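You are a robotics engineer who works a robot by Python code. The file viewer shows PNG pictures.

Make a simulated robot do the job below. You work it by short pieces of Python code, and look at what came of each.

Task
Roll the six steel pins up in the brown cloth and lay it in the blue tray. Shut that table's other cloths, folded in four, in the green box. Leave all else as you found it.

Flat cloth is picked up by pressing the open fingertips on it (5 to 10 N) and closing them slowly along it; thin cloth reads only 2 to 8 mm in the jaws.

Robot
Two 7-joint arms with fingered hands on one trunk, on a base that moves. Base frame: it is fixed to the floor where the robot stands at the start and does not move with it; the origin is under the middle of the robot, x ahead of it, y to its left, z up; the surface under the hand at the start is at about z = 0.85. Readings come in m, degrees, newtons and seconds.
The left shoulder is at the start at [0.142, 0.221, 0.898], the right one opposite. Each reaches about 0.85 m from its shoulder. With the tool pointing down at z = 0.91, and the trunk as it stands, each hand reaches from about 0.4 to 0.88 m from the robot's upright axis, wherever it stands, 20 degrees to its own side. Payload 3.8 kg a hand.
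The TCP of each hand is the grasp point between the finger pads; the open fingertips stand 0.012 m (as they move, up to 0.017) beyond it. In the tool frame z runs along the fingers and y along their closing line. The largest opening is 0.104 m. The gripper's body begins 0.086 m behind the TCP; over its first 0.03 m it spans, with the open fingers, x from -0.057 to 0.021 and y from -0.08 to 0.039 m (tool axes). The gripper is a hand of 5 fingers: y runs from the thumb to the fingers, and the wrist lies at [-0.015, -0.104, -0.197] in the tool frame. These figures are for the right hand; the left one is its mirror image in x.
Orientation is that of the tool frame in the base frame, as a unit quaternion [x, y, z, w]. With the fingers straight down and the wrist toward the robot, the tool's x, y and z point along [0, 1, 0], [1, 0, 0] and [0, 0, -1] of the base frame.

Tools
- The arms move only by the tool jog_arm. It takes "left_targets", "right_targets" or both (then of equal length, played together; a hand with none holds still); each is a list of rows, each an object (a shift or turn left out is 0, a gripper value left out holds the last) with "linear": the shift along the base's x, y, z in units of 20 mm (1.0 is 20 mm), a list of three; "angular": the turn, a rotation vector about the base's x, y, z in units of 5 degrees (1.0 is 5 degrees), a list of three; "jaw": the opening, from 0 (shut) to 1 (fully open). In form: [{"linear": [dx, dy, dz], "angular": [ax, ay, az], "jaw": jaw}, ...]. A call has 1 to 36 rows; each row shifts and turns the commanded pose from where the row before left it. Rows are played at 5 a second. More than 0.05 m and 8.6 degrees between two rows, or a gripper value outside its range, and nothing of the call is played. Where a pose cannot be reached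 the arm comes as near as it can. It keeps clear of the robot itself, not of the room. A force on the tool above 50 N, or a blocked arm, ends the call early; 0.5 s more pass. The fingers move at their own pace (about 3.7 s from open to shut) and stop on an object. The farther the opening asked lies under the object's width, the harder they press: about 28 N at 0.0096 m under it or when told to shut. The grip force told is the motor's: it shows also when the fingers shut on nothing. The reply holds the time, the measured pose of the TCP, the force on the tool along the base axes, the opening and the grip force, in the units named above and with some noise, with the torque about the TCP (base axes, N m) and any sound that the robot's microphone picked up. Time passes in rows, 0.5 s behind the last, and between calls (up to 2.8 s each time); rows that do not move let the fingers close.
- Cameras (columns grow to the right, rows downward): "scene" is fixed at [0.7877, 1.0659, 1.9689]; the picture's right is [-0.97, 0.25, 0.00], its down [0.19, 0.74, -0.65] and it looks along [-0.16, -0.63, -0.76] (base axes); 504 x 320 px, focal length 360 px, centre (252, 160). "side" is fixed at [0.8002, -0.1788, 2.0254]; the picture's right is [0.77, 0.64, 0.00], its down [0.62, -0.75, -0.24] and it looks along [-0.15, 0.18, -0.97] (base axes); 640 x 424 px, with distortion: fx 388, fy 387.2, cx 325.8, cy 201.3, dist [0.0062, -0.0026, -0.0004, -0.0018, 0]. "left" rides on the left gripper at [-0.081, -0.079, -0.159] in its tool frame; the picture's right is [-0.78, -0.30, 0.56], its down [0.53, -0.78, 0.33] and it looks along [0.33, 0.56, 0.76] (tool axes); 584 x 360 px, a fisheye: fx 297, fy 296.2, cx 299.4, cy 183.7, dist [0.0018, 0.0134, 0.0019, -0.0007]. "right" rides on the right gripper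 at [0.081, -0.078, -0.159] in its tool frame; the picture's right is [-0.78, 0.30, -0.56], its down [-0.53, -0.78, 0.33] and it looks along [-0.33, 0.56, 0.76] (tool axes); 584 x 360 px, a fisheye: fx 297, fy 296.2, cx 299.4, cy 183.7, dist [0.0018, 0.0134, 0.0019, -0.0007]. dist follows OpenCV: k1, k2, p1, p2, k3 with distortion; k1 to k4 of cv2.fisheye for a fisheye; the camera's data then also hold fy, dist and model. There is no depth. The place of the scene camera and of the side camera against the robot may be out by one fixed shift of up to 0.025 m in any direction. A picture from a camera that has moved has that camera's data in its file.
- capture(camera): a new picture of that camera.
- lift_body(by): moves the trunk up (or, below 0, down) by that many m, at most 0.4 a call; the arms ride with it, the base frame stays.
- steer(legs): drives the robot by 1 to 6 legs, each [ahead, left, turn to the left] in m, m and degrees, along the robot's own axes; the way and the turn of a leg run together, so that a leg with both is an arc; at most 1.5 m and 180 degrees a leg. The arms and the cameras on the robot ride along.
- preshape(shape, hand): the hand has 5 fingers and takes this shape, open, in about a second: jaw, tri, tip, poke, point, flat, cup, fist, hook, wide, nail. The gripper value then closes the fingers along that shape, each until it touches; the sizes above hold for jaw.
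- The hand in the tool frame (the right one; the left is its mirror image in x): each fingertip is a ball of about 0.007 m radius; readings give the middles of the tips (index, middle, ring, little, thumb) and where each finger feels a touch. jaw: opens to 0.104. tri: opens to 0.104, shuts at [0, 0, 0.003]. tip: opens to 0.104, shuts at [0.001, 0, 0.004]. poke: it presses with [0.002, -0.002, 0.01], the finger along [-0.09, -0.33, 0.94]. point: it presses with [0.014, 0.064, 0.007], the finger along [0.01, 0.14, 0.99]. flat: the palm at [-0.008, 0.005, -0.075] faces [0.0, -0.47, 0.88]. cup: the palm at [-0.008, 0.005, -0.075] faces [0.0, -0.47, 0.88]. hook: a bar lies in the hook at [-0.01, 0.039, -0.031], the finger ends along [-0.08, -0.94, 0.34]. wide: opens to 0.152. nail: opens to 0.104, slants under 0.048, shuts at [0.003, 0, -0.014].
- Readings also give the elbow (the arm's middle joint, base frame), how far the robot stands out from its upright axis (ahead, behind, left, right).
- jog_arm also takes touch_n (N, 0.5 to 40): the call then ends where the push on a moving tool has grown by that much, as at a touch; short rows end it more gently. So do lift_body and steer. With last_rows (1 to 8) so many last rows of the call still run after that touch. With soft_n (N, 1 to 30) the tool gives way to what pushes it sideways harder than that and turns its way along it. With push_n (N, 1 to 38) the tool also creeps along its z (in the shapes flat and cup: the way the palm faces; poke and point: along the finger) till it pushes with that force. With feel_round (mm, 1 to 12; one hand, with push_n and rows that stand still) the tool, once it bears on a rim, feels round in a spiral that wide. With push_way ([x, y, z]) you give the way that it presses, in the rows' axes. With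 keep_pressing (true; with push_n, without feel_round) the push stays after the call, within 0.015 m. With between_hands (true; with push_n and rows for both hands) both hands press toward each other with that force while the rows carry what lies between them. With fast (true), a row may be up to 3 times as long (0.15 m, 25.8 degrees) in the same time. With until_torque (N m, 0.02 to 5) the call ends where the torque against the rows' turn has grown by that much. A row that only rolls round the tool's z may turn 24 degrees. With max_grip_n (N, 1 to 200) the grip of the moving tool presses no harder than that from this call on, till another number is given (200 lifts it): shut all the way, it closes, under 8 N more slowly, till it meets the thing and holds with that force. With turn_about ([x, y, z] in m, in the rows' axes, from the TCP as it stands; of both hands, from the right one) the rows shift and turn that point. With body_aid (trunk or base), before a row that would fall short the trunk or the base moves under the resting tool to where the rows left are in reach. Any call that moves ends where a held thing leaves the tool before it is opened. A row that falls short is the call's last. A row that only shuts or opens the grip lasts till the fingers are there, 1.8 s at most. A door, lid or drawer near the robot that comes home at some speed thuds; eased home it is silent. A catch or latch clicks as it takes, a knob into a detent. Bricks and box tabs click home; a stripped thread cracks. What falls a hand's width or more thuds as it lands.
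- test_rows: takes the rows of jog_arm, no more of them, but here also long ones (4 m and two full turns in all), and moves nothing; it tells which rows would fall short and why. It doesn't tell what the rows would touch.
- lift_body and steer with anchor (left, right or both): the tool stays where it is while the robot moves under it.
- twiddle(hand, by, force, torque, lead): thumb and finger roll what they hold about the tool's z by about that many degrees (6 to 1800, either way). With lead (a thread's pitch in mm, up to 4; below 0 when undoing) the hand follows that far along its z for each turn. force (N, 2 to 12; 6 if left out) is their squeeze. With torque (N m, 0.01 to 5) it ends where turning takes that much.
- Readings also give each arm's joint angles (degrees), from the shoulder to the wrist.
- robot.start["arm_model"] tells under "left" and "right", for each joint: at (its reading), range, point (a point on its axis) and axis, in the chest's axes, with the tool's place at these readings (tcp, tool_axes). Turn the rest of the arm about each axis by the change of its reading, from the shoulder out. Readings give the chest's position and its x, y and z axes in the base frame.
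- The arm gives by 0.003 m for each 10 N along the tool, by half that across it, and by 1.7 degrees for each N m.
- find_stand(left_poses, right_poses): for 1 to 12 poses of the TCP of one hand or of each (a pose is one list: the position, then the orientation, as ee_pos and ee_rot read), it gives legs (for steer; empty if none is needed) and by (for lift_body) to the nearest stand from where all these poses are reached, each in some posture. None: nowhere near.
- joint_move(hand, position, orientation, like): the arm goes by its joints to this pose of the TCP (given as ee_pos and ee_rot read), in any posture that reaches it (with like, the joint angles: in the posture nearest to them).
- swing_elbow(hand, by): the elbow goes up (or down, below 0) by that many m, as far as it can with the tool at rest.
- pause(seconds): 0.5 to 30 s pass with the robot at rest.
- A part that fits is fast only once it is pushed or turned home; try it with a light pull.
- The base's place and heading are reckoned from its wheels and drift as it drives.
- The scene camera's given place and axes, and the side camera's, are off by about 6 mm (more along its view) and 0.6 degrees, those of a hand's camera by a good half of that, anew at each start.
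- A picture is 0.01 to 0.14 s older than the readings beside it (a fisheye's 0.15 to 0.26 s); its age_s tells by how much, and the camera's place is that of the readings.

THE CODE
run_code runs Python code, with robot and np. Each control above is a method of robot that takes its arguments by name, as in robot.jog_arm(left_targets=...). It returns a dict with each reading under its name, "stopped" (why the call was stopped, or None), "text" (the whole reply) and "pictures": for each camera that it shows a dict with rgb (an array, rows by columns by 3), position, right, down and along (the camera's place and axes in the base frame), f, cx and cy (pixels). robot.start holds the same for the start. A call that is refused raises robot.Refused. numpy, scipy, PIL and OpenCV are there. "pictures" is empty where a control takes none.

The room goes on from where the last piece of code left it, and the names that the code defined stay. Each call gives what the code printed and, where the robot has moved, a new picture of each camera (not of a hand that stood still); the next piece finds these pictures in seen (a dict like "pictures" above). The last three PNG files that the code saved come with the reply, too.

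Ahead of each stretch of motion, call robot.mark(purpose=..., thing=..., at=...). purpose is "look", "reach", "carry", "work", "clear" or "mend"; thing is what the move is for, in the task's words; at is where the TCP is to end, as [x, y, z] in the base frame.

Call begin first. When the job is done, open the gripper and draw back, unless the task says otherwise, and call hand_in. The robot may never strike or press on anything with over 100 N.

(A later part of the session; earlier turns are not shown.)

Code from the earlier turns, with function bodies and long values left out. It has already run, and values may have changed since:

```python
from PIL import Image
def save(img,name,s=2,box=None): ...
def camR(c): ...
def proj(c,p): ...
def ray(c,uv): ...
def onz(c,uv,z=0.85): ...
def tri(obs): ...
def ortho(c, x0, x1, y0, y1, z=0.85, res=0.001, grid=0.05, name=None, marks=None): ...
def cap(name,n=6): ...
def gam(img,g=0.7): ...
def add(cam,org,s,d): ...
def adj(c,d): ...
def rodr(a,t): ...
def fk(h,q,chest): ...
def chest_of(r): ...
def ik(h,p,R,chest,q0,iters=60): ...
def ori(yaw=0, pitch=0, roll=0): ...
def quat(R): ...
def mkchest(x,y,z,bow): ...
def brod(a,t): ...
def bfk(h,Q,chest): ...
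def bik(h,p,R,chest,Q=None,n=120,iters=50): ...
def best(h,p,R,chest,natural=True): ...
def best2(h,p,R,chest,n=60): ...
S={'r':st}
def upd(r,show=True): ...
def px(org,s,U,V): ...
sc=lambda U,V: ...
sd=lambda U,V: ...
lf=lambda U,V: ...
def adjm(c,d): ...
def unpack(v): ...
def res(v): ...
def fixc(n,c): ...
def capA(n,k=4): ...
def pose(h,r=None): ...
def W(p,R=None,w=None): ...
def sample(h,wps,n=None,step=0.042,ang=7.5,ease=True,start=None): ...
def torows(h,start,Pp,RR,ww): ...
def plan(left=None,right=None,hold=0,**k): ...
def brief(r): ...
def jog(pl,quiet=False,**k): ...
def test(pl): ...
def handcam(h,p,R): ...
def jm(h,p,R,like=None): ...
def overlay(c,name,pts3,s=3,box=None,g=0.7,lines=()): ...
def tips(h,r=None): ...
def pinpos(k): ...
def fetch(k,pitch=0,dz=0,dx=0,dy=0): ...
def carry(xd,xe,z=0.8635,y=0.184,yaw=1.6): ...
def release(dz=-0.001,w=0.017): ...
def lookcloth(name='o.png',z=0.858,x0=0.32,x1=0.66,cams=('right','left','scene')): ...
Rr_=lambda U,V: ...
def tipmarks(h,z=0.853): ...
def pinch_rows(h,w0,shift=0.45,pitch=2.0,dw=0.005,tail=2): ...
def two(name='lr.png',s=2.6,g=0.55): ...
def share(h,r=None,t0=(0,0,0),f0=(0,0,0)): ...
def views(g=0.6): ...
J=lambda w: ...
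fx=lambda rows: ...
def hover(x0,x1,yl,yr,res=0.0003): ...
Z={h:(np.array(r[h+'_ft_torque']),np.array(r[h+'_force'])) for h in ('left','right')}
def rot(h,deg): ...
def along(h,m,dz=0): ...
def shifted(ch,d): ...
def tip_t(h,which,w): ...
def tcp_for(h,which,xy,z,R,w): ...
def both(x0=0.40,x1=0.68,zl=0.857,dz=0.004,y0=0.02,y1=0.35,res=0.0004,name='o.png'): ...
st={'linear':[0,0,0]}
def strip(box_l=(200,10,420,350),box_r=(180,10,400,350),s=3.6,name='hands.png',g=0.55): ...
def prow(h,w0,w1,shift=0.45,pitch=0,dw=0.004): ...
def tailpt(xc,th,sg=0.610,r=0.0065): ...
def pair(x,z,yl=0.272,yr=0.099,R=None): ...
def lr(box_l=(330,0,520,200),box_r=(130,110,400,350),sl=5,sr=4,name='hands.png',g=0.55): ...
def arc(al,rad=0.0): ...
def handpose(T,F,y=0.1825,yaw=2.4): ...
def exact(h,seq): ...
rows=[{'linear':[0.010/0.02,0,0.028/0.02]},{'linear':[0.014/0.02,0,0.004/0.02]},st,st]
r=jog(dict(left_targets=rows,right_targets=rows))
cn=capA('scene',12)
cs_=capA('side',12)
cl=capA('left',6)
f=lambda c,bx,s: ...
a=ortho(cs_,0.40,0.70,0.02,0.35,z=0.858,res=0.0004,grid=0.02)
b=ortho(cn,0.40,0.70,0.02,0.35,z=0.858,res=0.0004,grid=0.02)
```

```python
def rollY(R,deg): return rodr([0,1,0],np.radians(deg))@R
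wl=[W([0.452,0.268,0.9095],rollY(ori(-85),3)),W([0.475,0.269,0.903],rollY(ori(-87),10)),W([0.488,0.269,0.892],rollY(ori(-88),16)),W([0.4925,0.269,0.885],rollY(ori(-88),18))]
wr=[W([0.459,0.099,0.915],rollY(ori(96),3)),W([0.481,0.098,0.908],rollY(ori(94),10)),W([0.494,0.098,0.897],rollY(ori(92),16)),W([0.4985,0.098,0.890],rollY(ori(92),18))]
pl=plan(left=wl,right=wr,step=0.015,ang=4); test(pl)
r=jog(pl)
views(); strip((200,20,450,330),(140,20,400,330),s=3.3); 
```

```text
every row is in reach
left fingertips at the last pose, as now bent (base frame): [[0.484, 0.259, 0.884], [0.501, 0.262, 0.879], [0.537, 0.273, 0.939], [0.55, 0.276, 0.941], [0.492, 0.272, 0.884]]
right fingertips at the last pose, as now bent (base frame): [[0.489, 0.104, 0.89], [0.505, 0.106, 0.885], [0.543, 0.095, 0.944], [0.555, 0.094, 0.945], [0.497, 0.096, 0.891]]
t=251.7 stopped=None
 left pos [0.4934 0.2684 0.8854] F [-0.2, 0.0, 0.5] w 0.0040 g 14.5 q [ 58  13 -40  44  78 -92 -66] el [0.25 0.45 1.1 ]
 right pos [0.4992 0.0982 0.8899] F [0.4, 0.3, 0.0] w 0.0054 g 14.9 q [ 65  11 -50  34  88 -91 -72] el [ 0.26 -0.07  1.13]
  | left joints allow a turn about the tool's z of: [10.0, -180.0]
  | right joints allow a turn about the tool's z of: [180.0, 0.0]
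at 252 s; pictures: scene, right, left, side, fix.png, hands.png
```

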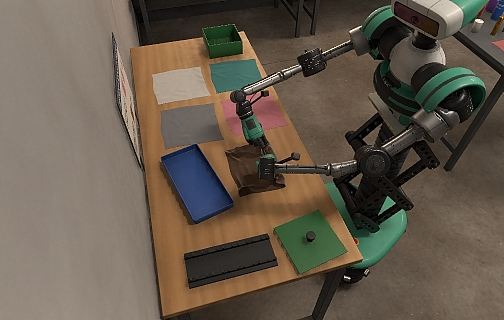

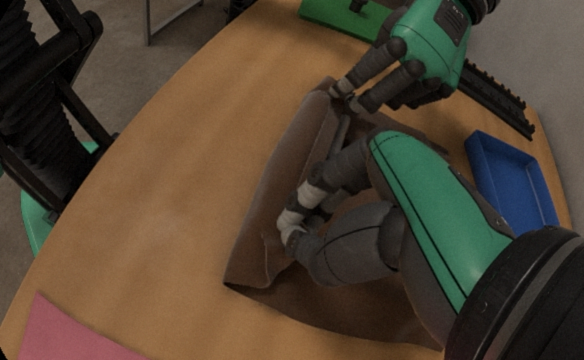

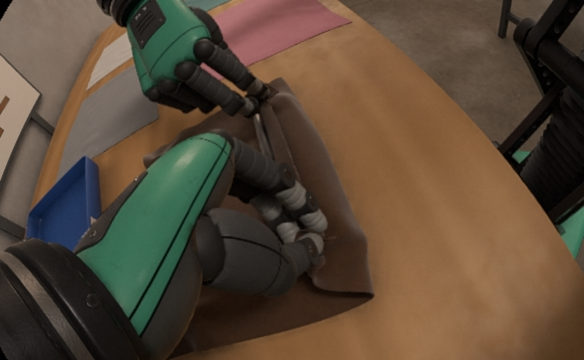

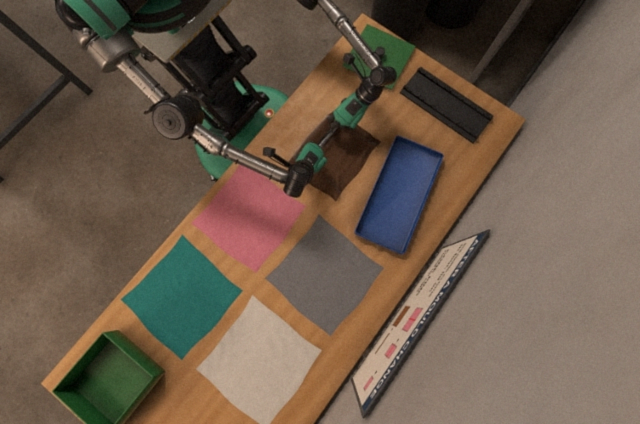

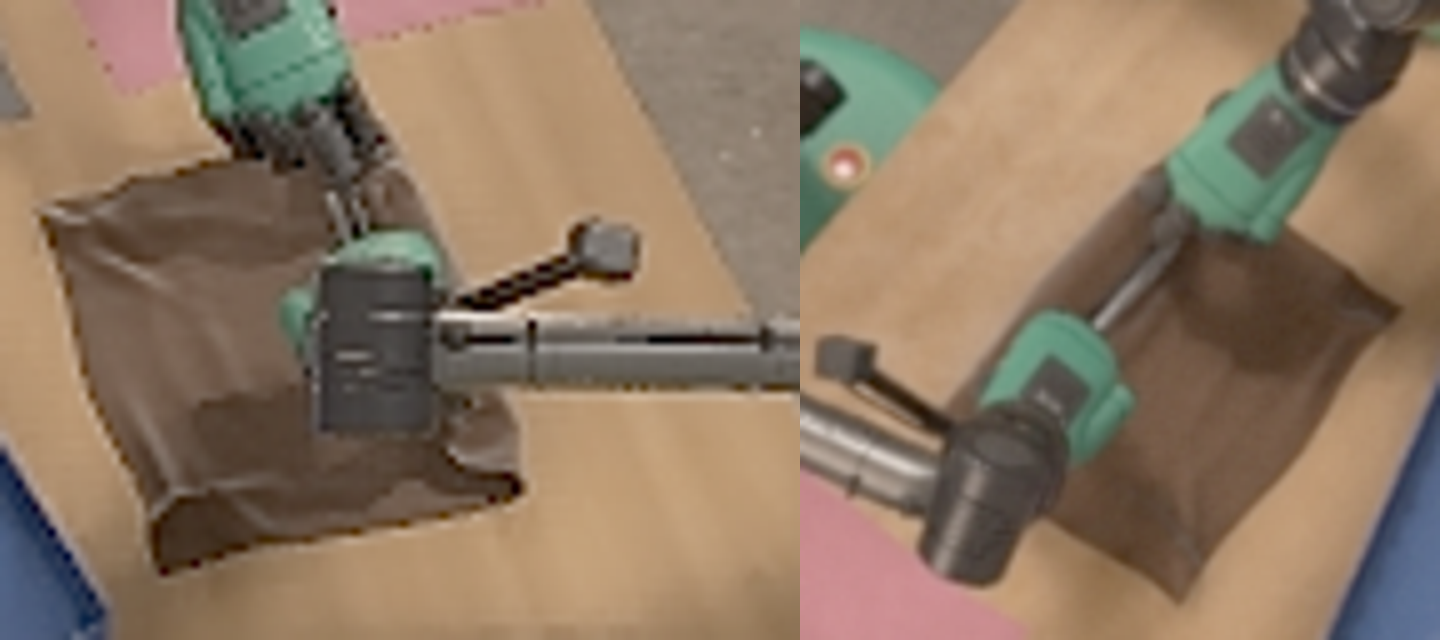

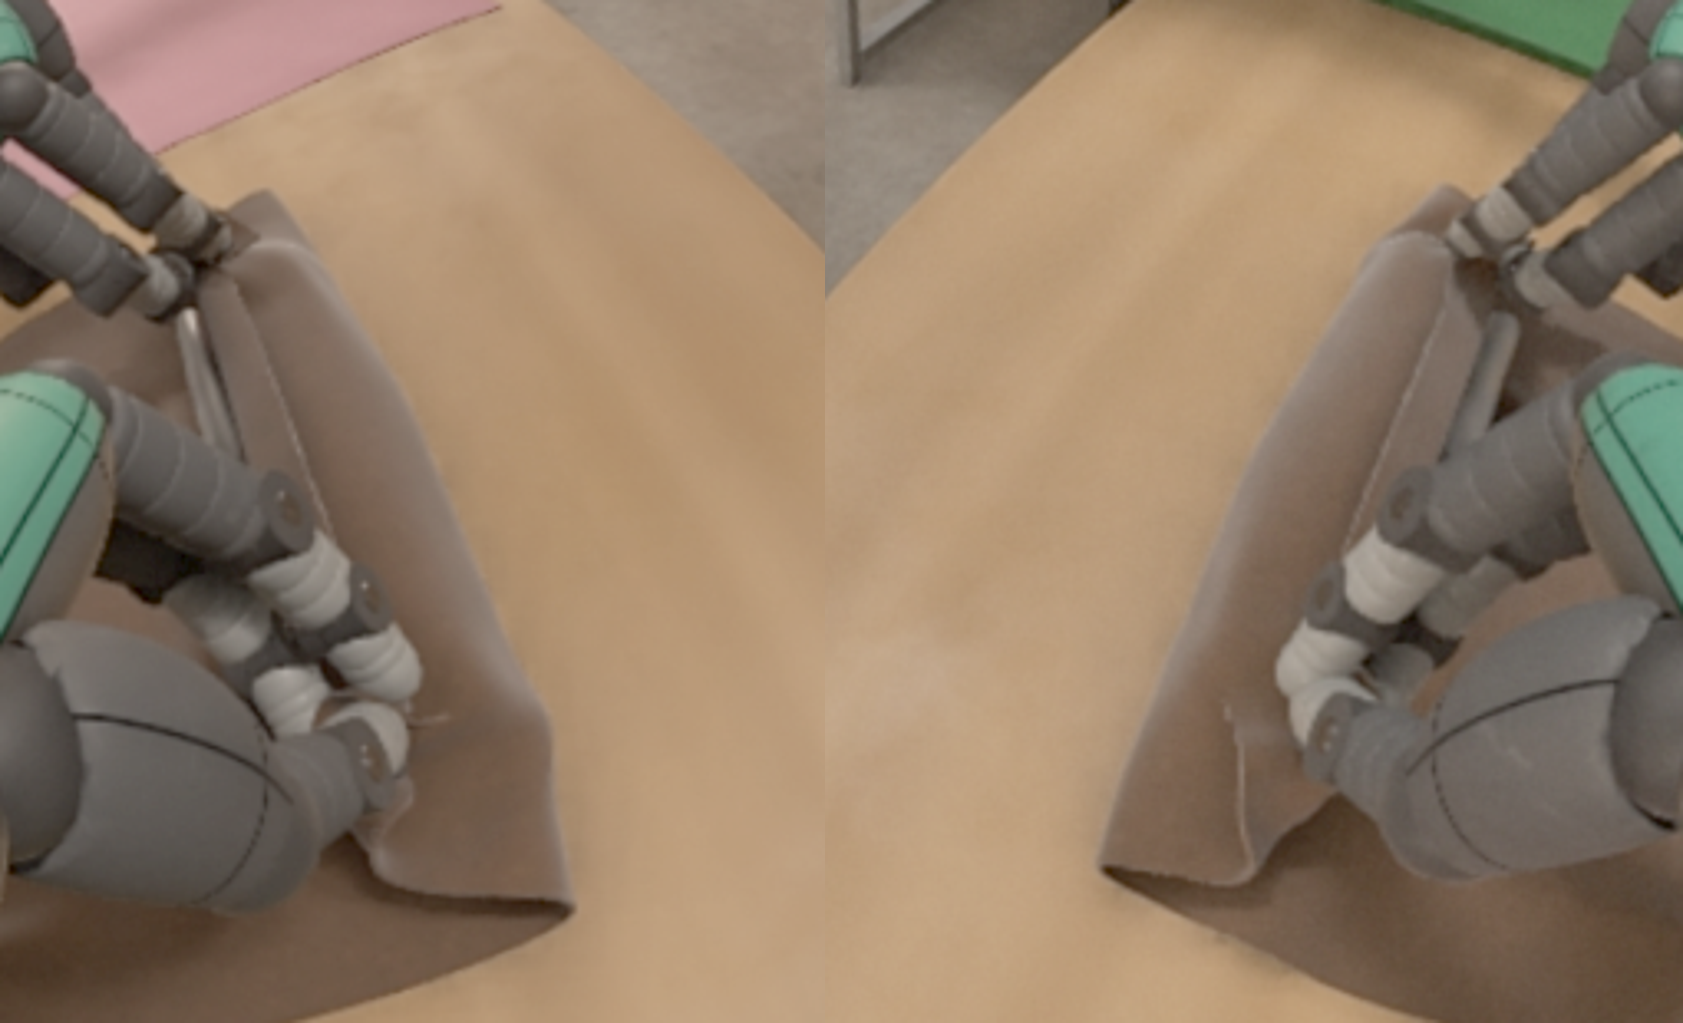

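```python
r=jog(dict(left_targets=[{'linear':[0,0,0],'jaw':J(0.022)}],right_targets=[{'linear':[0,0,0],'jaw':J(0.022)}]))
l0,_=pose('left'); r0,_=pose('right')
robot.mark(purpose='clear',thing='brown cloth',at=[0.56,0.28,0.90])
wl=[W(l0+[0.012,0,-0.001],rollY(ori(-87),10),0.026),W(l0+[0.03,0.002,0.002],rollY(ori(-84),4),0.04),W([0.555,0.279,0.90],ori(-80))]
wr=[W(r0+[0.012,0,-0.001],rollY(ori(90),10),0.026),W(r0+[0.03,-0.002,0.002],rollY(ori(85),4),0.04),W([0.563,0.090,0.904],ori(80))]
pl=plan(left=wl,right=wr,step=0.014,ang=5); test(pl)
r=jog(pl)
views(); strip((230,0,530,360),(60,0,360,360),s=2.8); both(zl=0.862,x0=0.42,x1=0.68);
```

```text
t=253.7 stopped=None
 left pos [0.4934 0.2685 0.8855] F [0.1, -0.1, 0.6] w 0.0236 g 8.2 q [ 58  13 -40  44  78 -92 -66] el [0.25 0.45 1.1 ]
 right pos [0.499  0.0981 0.8898] F [0.4, 0.2, 0.1] w 0.0217 g 0.0 q [ 65  11 -50  34  88 -91 -72] el [ 0.26 -0.07  1.13]
  | left_mean force: [-0.04, -0.11, 0.59]
  | right_mean force: [0.32, 0.25, 0.05]
  | left joints allow a turn about the tool's z of: [10.0, -180.0]
  | right joints allow a turn about the tool's z of: [180.0, 0.0]
every row is in reach
left fingertips at the last pose, as now bent (base frame): [[0.549, 0.261, 0.895], [0.566, 0.263, 0.896], [0.579, 0.289, 0.955], [0.589, 0.293, 0.961], [0.552, 0.296, 0.897]]
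right fingertips at the last pose, as now bent (base frame): [[0.558, 0.109, 0.9], [0.575, 0.107, 0.9], [0.586, 0.079, 0.96], [0.598, 0.075, 0.966], [0.559, 0.071, 0.901]]
t=255.8 stopped=None
 left pos [0.5551 0.2794 0.9   ] F [0.0, -0.3, 0.3] w 0.0398 g 0.0 q [ 55  17 -38  56  72 -78 -63] el [0.23 0.47 1.09]
 right pos [0.5627 0.0905 0.9041] F [0.3, 0.4, 0.0] w 0.0376 g 0.1 q [ 60  18 -48  52  81 -73 -63] el [ 0.24 -0.11  1.11]
  | left joints allow a turn about the tool's z of: [20.0, -170.0]
  | right joints allow a turn about the tool's z of: [170.0, -20.0]
at 256 s; pictures: scene, right, left, side, fix.png, hands.png, o.png
```

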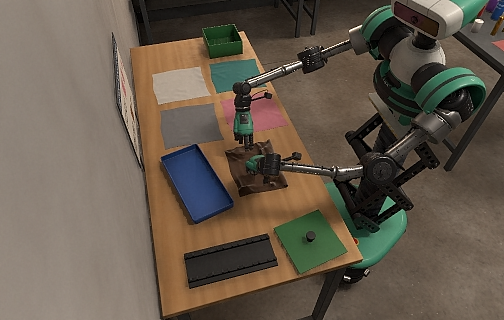

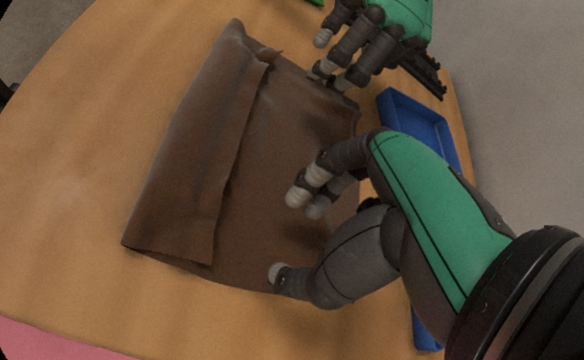

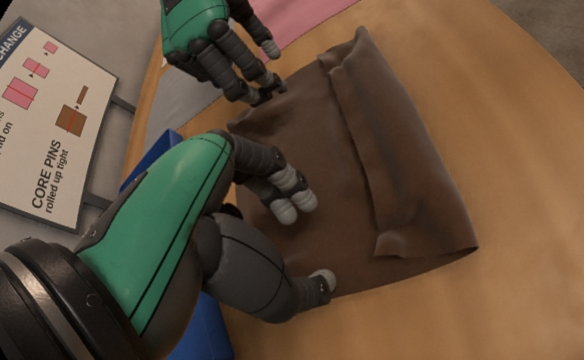

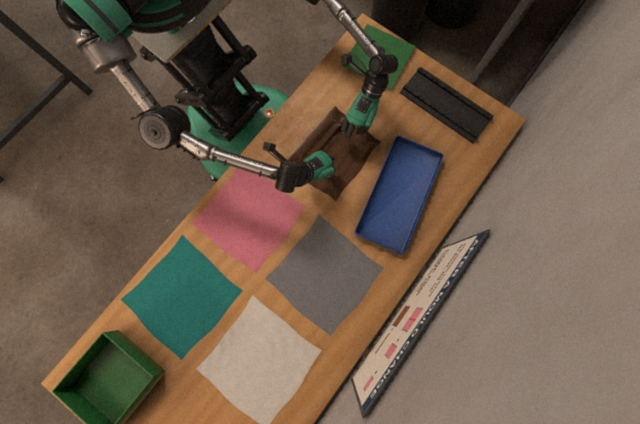

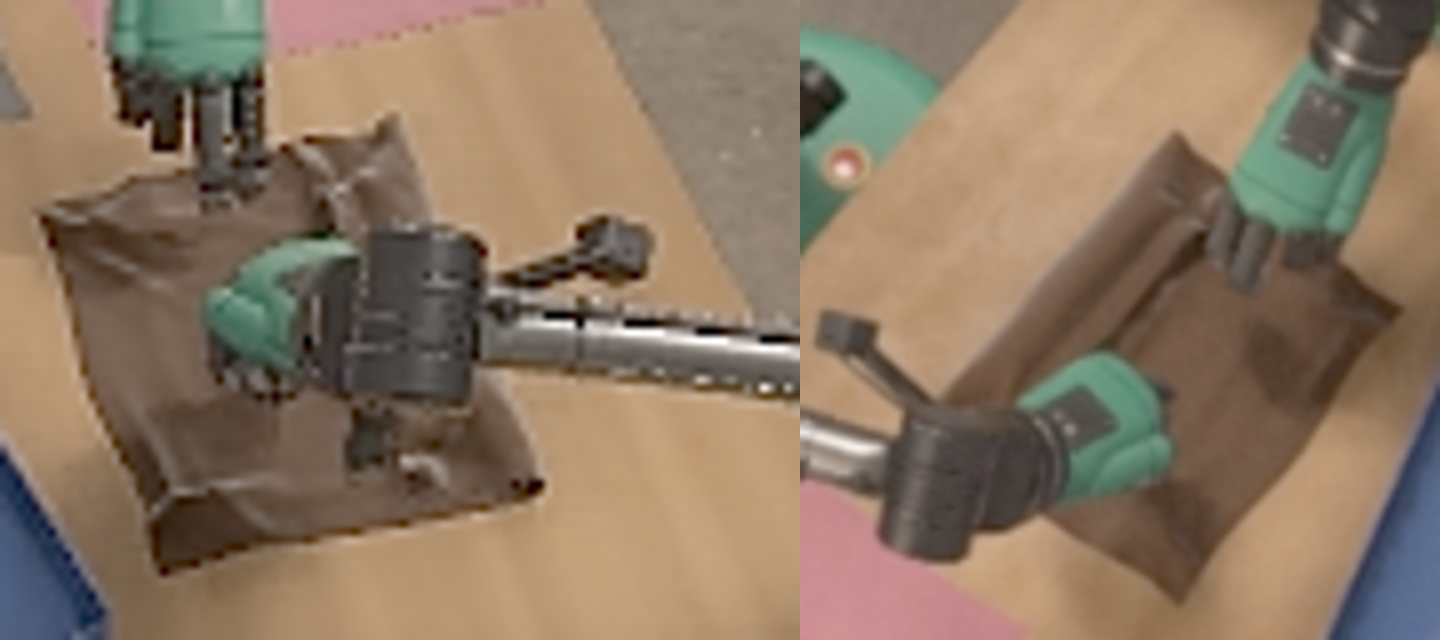

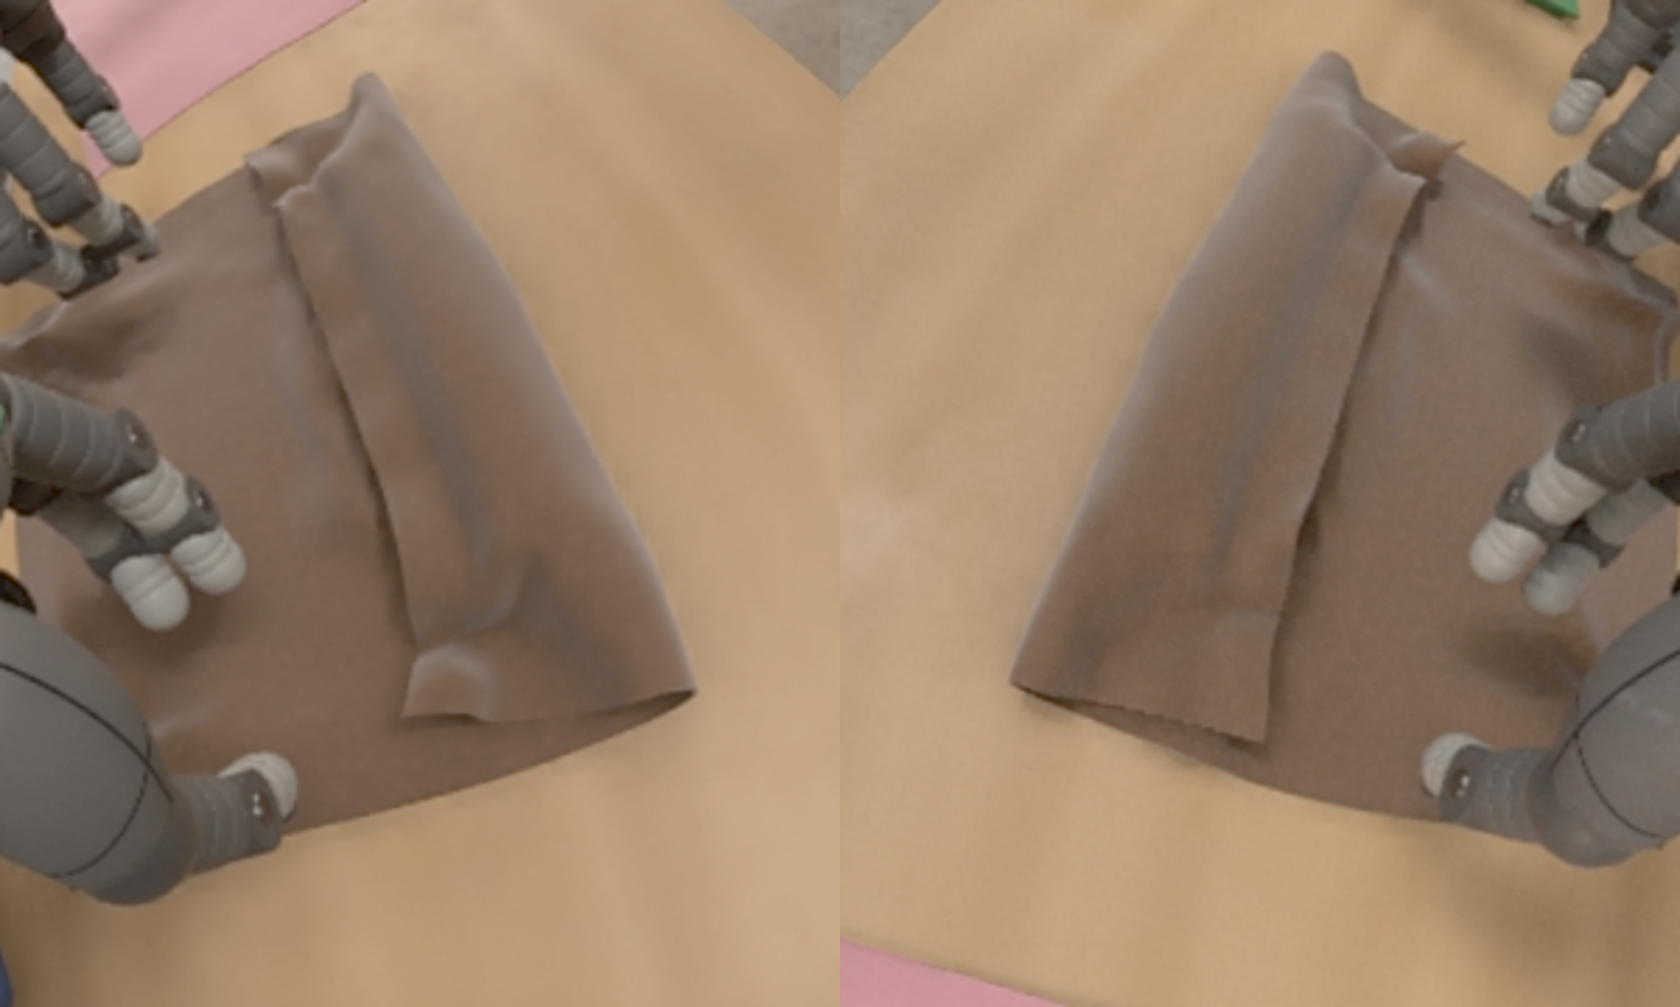

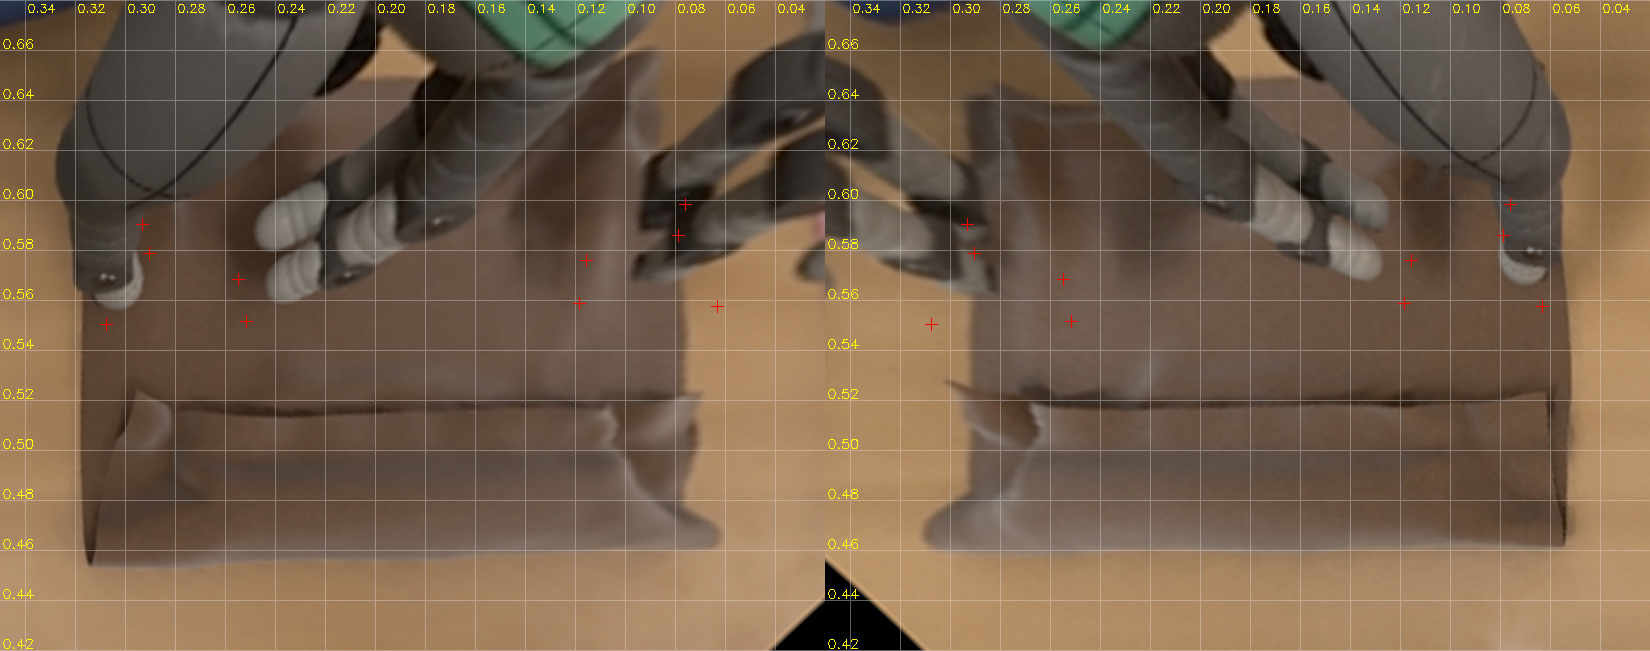

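```python
views()
```

```text
at 256 s; pictures: fix.png, hands.png
```

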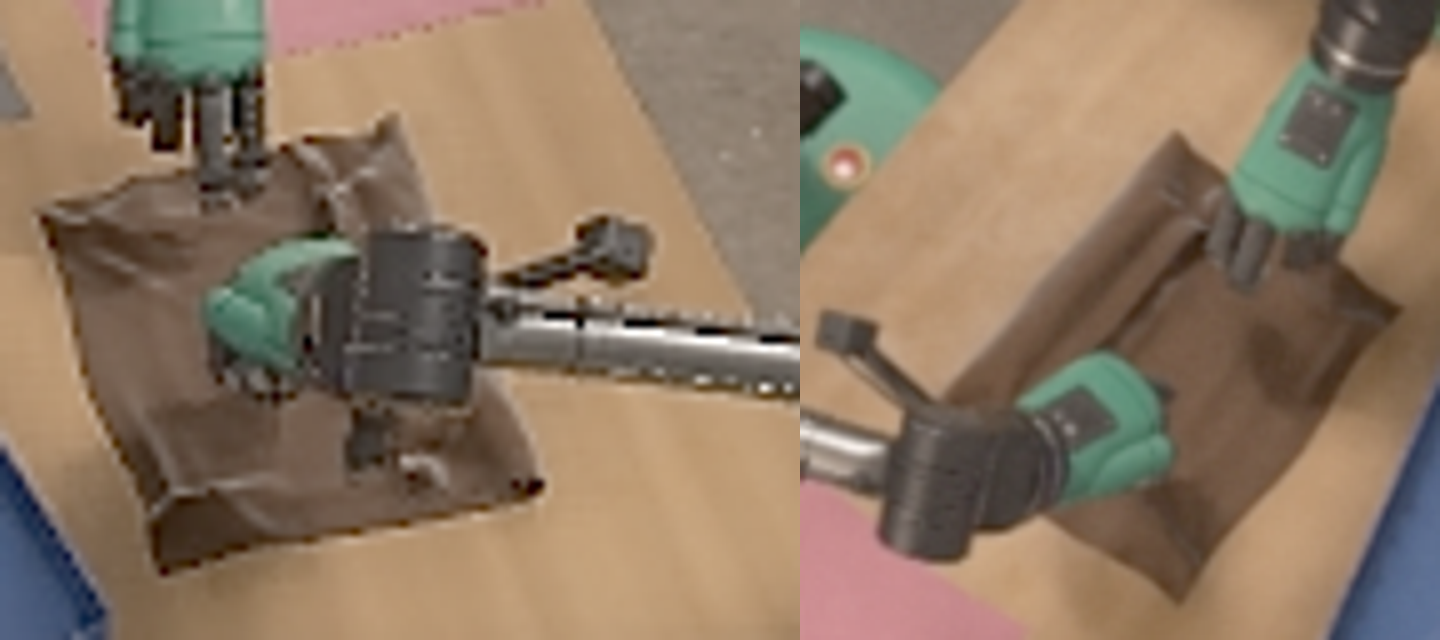

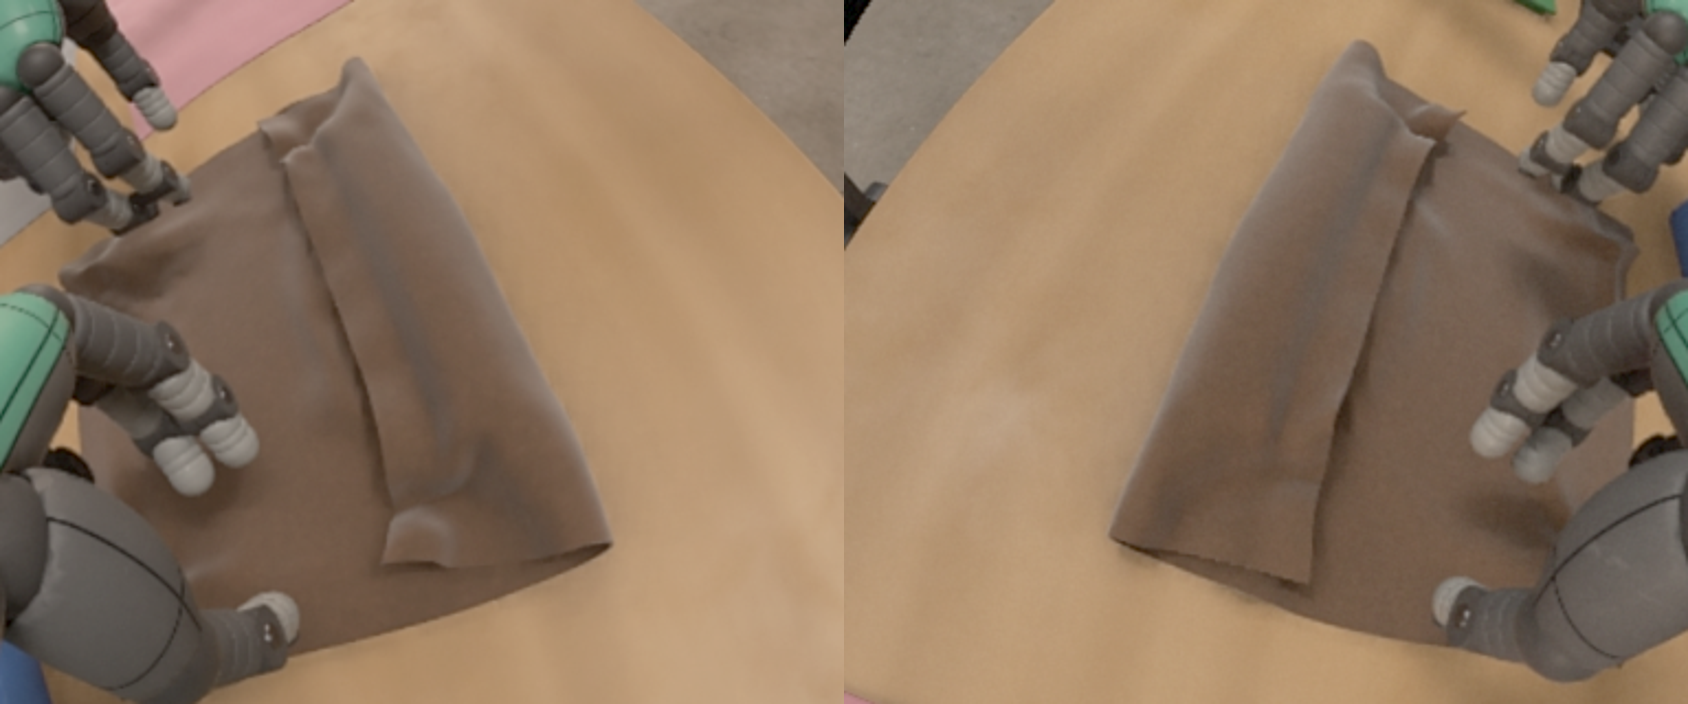

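```python
ch=chest_of(S['r']); print(ch[0], S['r']['text'][-900:])
for d in (0.075,0.10,0.125):
    c=shifted(ch,[d,0,0]); print('--- base +',d)
    for h,sg,y in (('left',-1,0.279),('right',1,0.09)):
        for x,z in ((0.632,0.865),(0.52,0.96),(0.41,0.865)):
            print(h,x,[ (yw,(lambda b:None if b is None else b[1])(best(h,[x,y,z],ori(sg*yw,0.7),c))) for yw in (75,80,85,90,95)])
cl,cr=both(0.42,0.70)
```

```text
[-0.0441  0.1817  1.249 ] .8, -77.7, -63.3]
left_elbow: [0.2341, 0.472, 1.0911]
right_ee_pos: [0.5627, 0.0905, 0.9041]
right_ee_rot: [0.088, 0.996, 0.0, 0.0]
right_force: [0.3, 0.4, 0.0]
right_ft_torque: [-0.06, 0.05, 0.02]
right_width: 0.0376
right_grasp_force: 0.1
right_shape: tri
right_fingertips: [[0.0089, 0.0269, 0.0047], [-0.0088, 0.0271, 0.0036], [-0.025, -0.0073, -0.0555], [-0.0376, -0.008, -0.0619], [0.0001, -0.0277, 0.0027]]
right_joint angles: [60.5, 18.4, -48.3, 51.8, 80.6, -73.3, -63.4]
right_elbow: [0.2439, -0.1122, 1.1119]
left joints allow a turn about the tool's z of: [20.0, -170.0]
right joints allow a turn about the tool's z of: [170.0, -20.0]
trunk travel left (down, up): [-0.32, 0.136]
robot x, y, heading: [-0.0288, 0.1791, -0.3]
stands out: [0.66, 0.39, 0.36, 0.37]
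chest position: [-0.0441, 0.1817, 1.249]
chest axes: [[0.9987, -0.0039, -0.0508], [0.0039, 1.0, 0.0], [0.0508, -0.0002, 0.9987]]
--- base + 0.075
left 0.632 [(75, 50), (80, 48), (85, 43), (90, 36), (95, 28)]
left 0.52 [(75, 44), (80, 47), (85, 49), (90, 52), (95, 53)]
left 0.41 [(75, 27), (80, 29), (85, 31), (90, 33), (95, 35)]
right 0.632 [(75, 49), (80, 46), (85, 41), (90, 35), (95, 26)]
right 0.52 [(75, 45), (80, 47), (85, 50), (90, 50), (95, 51)]
right 0.41 [(75, 27), (80, 29), (85, 31), (90, 33), (95, 35)]
--- base + 0.1
left 0.632 [(75, 56), (80, 54), (85, 52), (90, 50), (95, 46)]
left 0.52 [(75, 38), (80, 40), (85, 43), (90, 45), (95, 47)]
left 0.41 [(75, 22), (80, 24), (85, 26), (90, 28), (95, 30)]
right 0.632 [(75, 54), (80, 52), (85, 51), (90, 48), (95, 45)]
right 0.52 [(75, 38), (80, 41), (85, 43), (90, 46), (95, 48)]
right 0.41 [(75, 22), (80, 24), (85, 26), (90, 28), (95, 30)]
--- base + 0.125
left 0.632 [(75, 60), (80, 55), (85, 57), (90, 55), (95, 53)]
left 0.52 [(75, 32), (80, 34), (85, 36), (90, 39), (95, 41)]
left 0.41 [(75, 17), (80, 19), (85, 21), (90, 23), (95, 24)]
right 0.632 [(75, 59), (80, 56), (85, 56), (90, 54), (95, 50)]
right 0.52 [(75, 32), (80, 35), (85, 37), (90, 39), (95, 41)]
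right 0.41 [(75, 18), (80, 19), (85, 21), (90, 23), (95, 25)]
at 256 s; pictures: o.png
```

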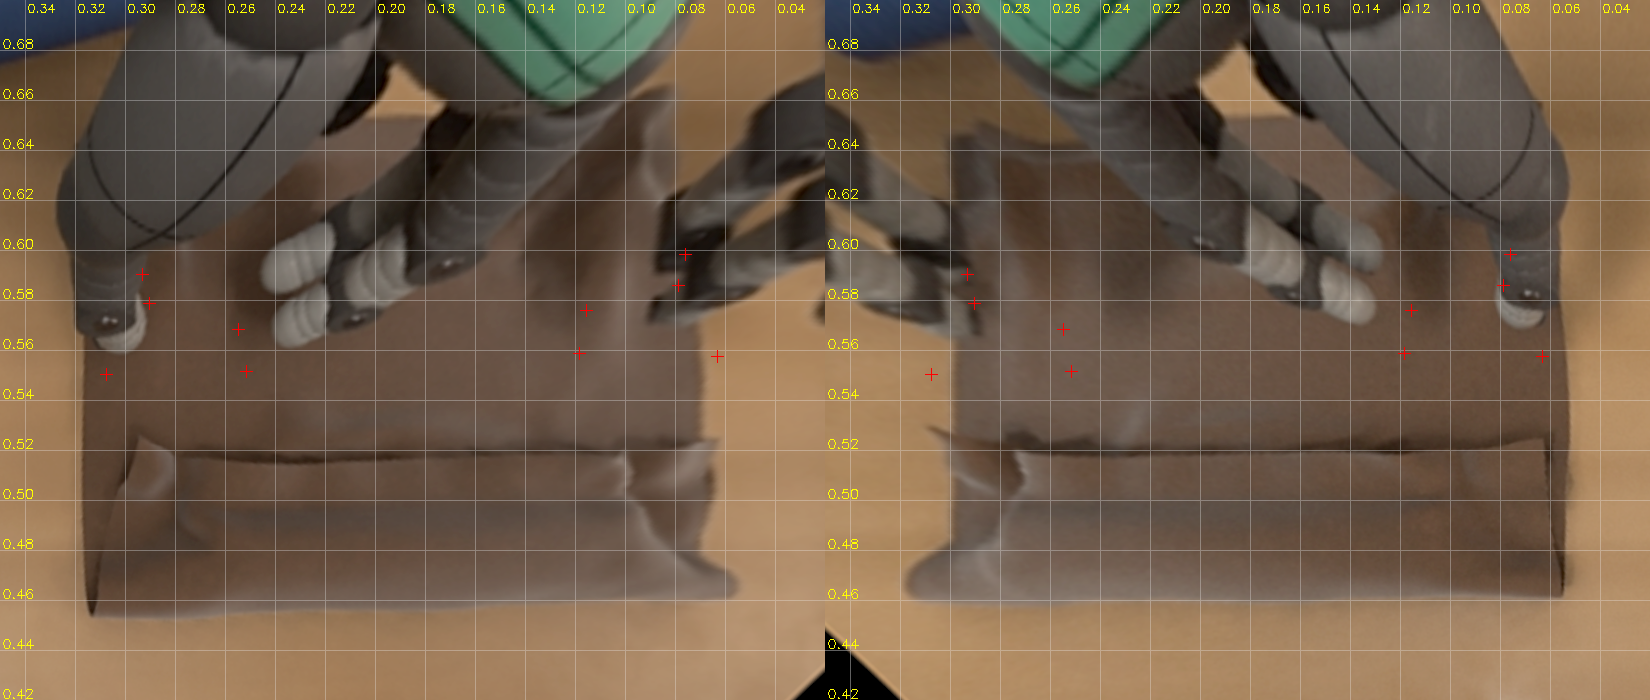

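```python
robot.mark(purpose='reach',thing='far corners of the brown cloth',at=[0.632,0.279,0.865])
r=robot.steer(legs=[[0.075,0,0]]); S['r']=r; brief(r); print(r['robot x, y, heading'])
cl,cr=both(0.44,0.72); two()
```

```text
t=257.3 stopped=None
 left pos [0.6272 0.2792 0.901 ] F [-0.1, 0.2, 0.3] w 0.0398 g 0.0 q [ 55  17 -38  56  72 -78 -63] el [0.31 0.47 1.09]
 right pos [0.6351 0.0898 0.9053] F [0.1, 0.6, 0.1] w 0.0376 g 0.1 q [ 61  18 -48  52  81 -73 -64] el [ 0.32 -0.11  1.11]
[0.0471, 0.1807, -0.3]
at 257 s; pictures: scene, right, left, side, o.png, l.png, r.png
```

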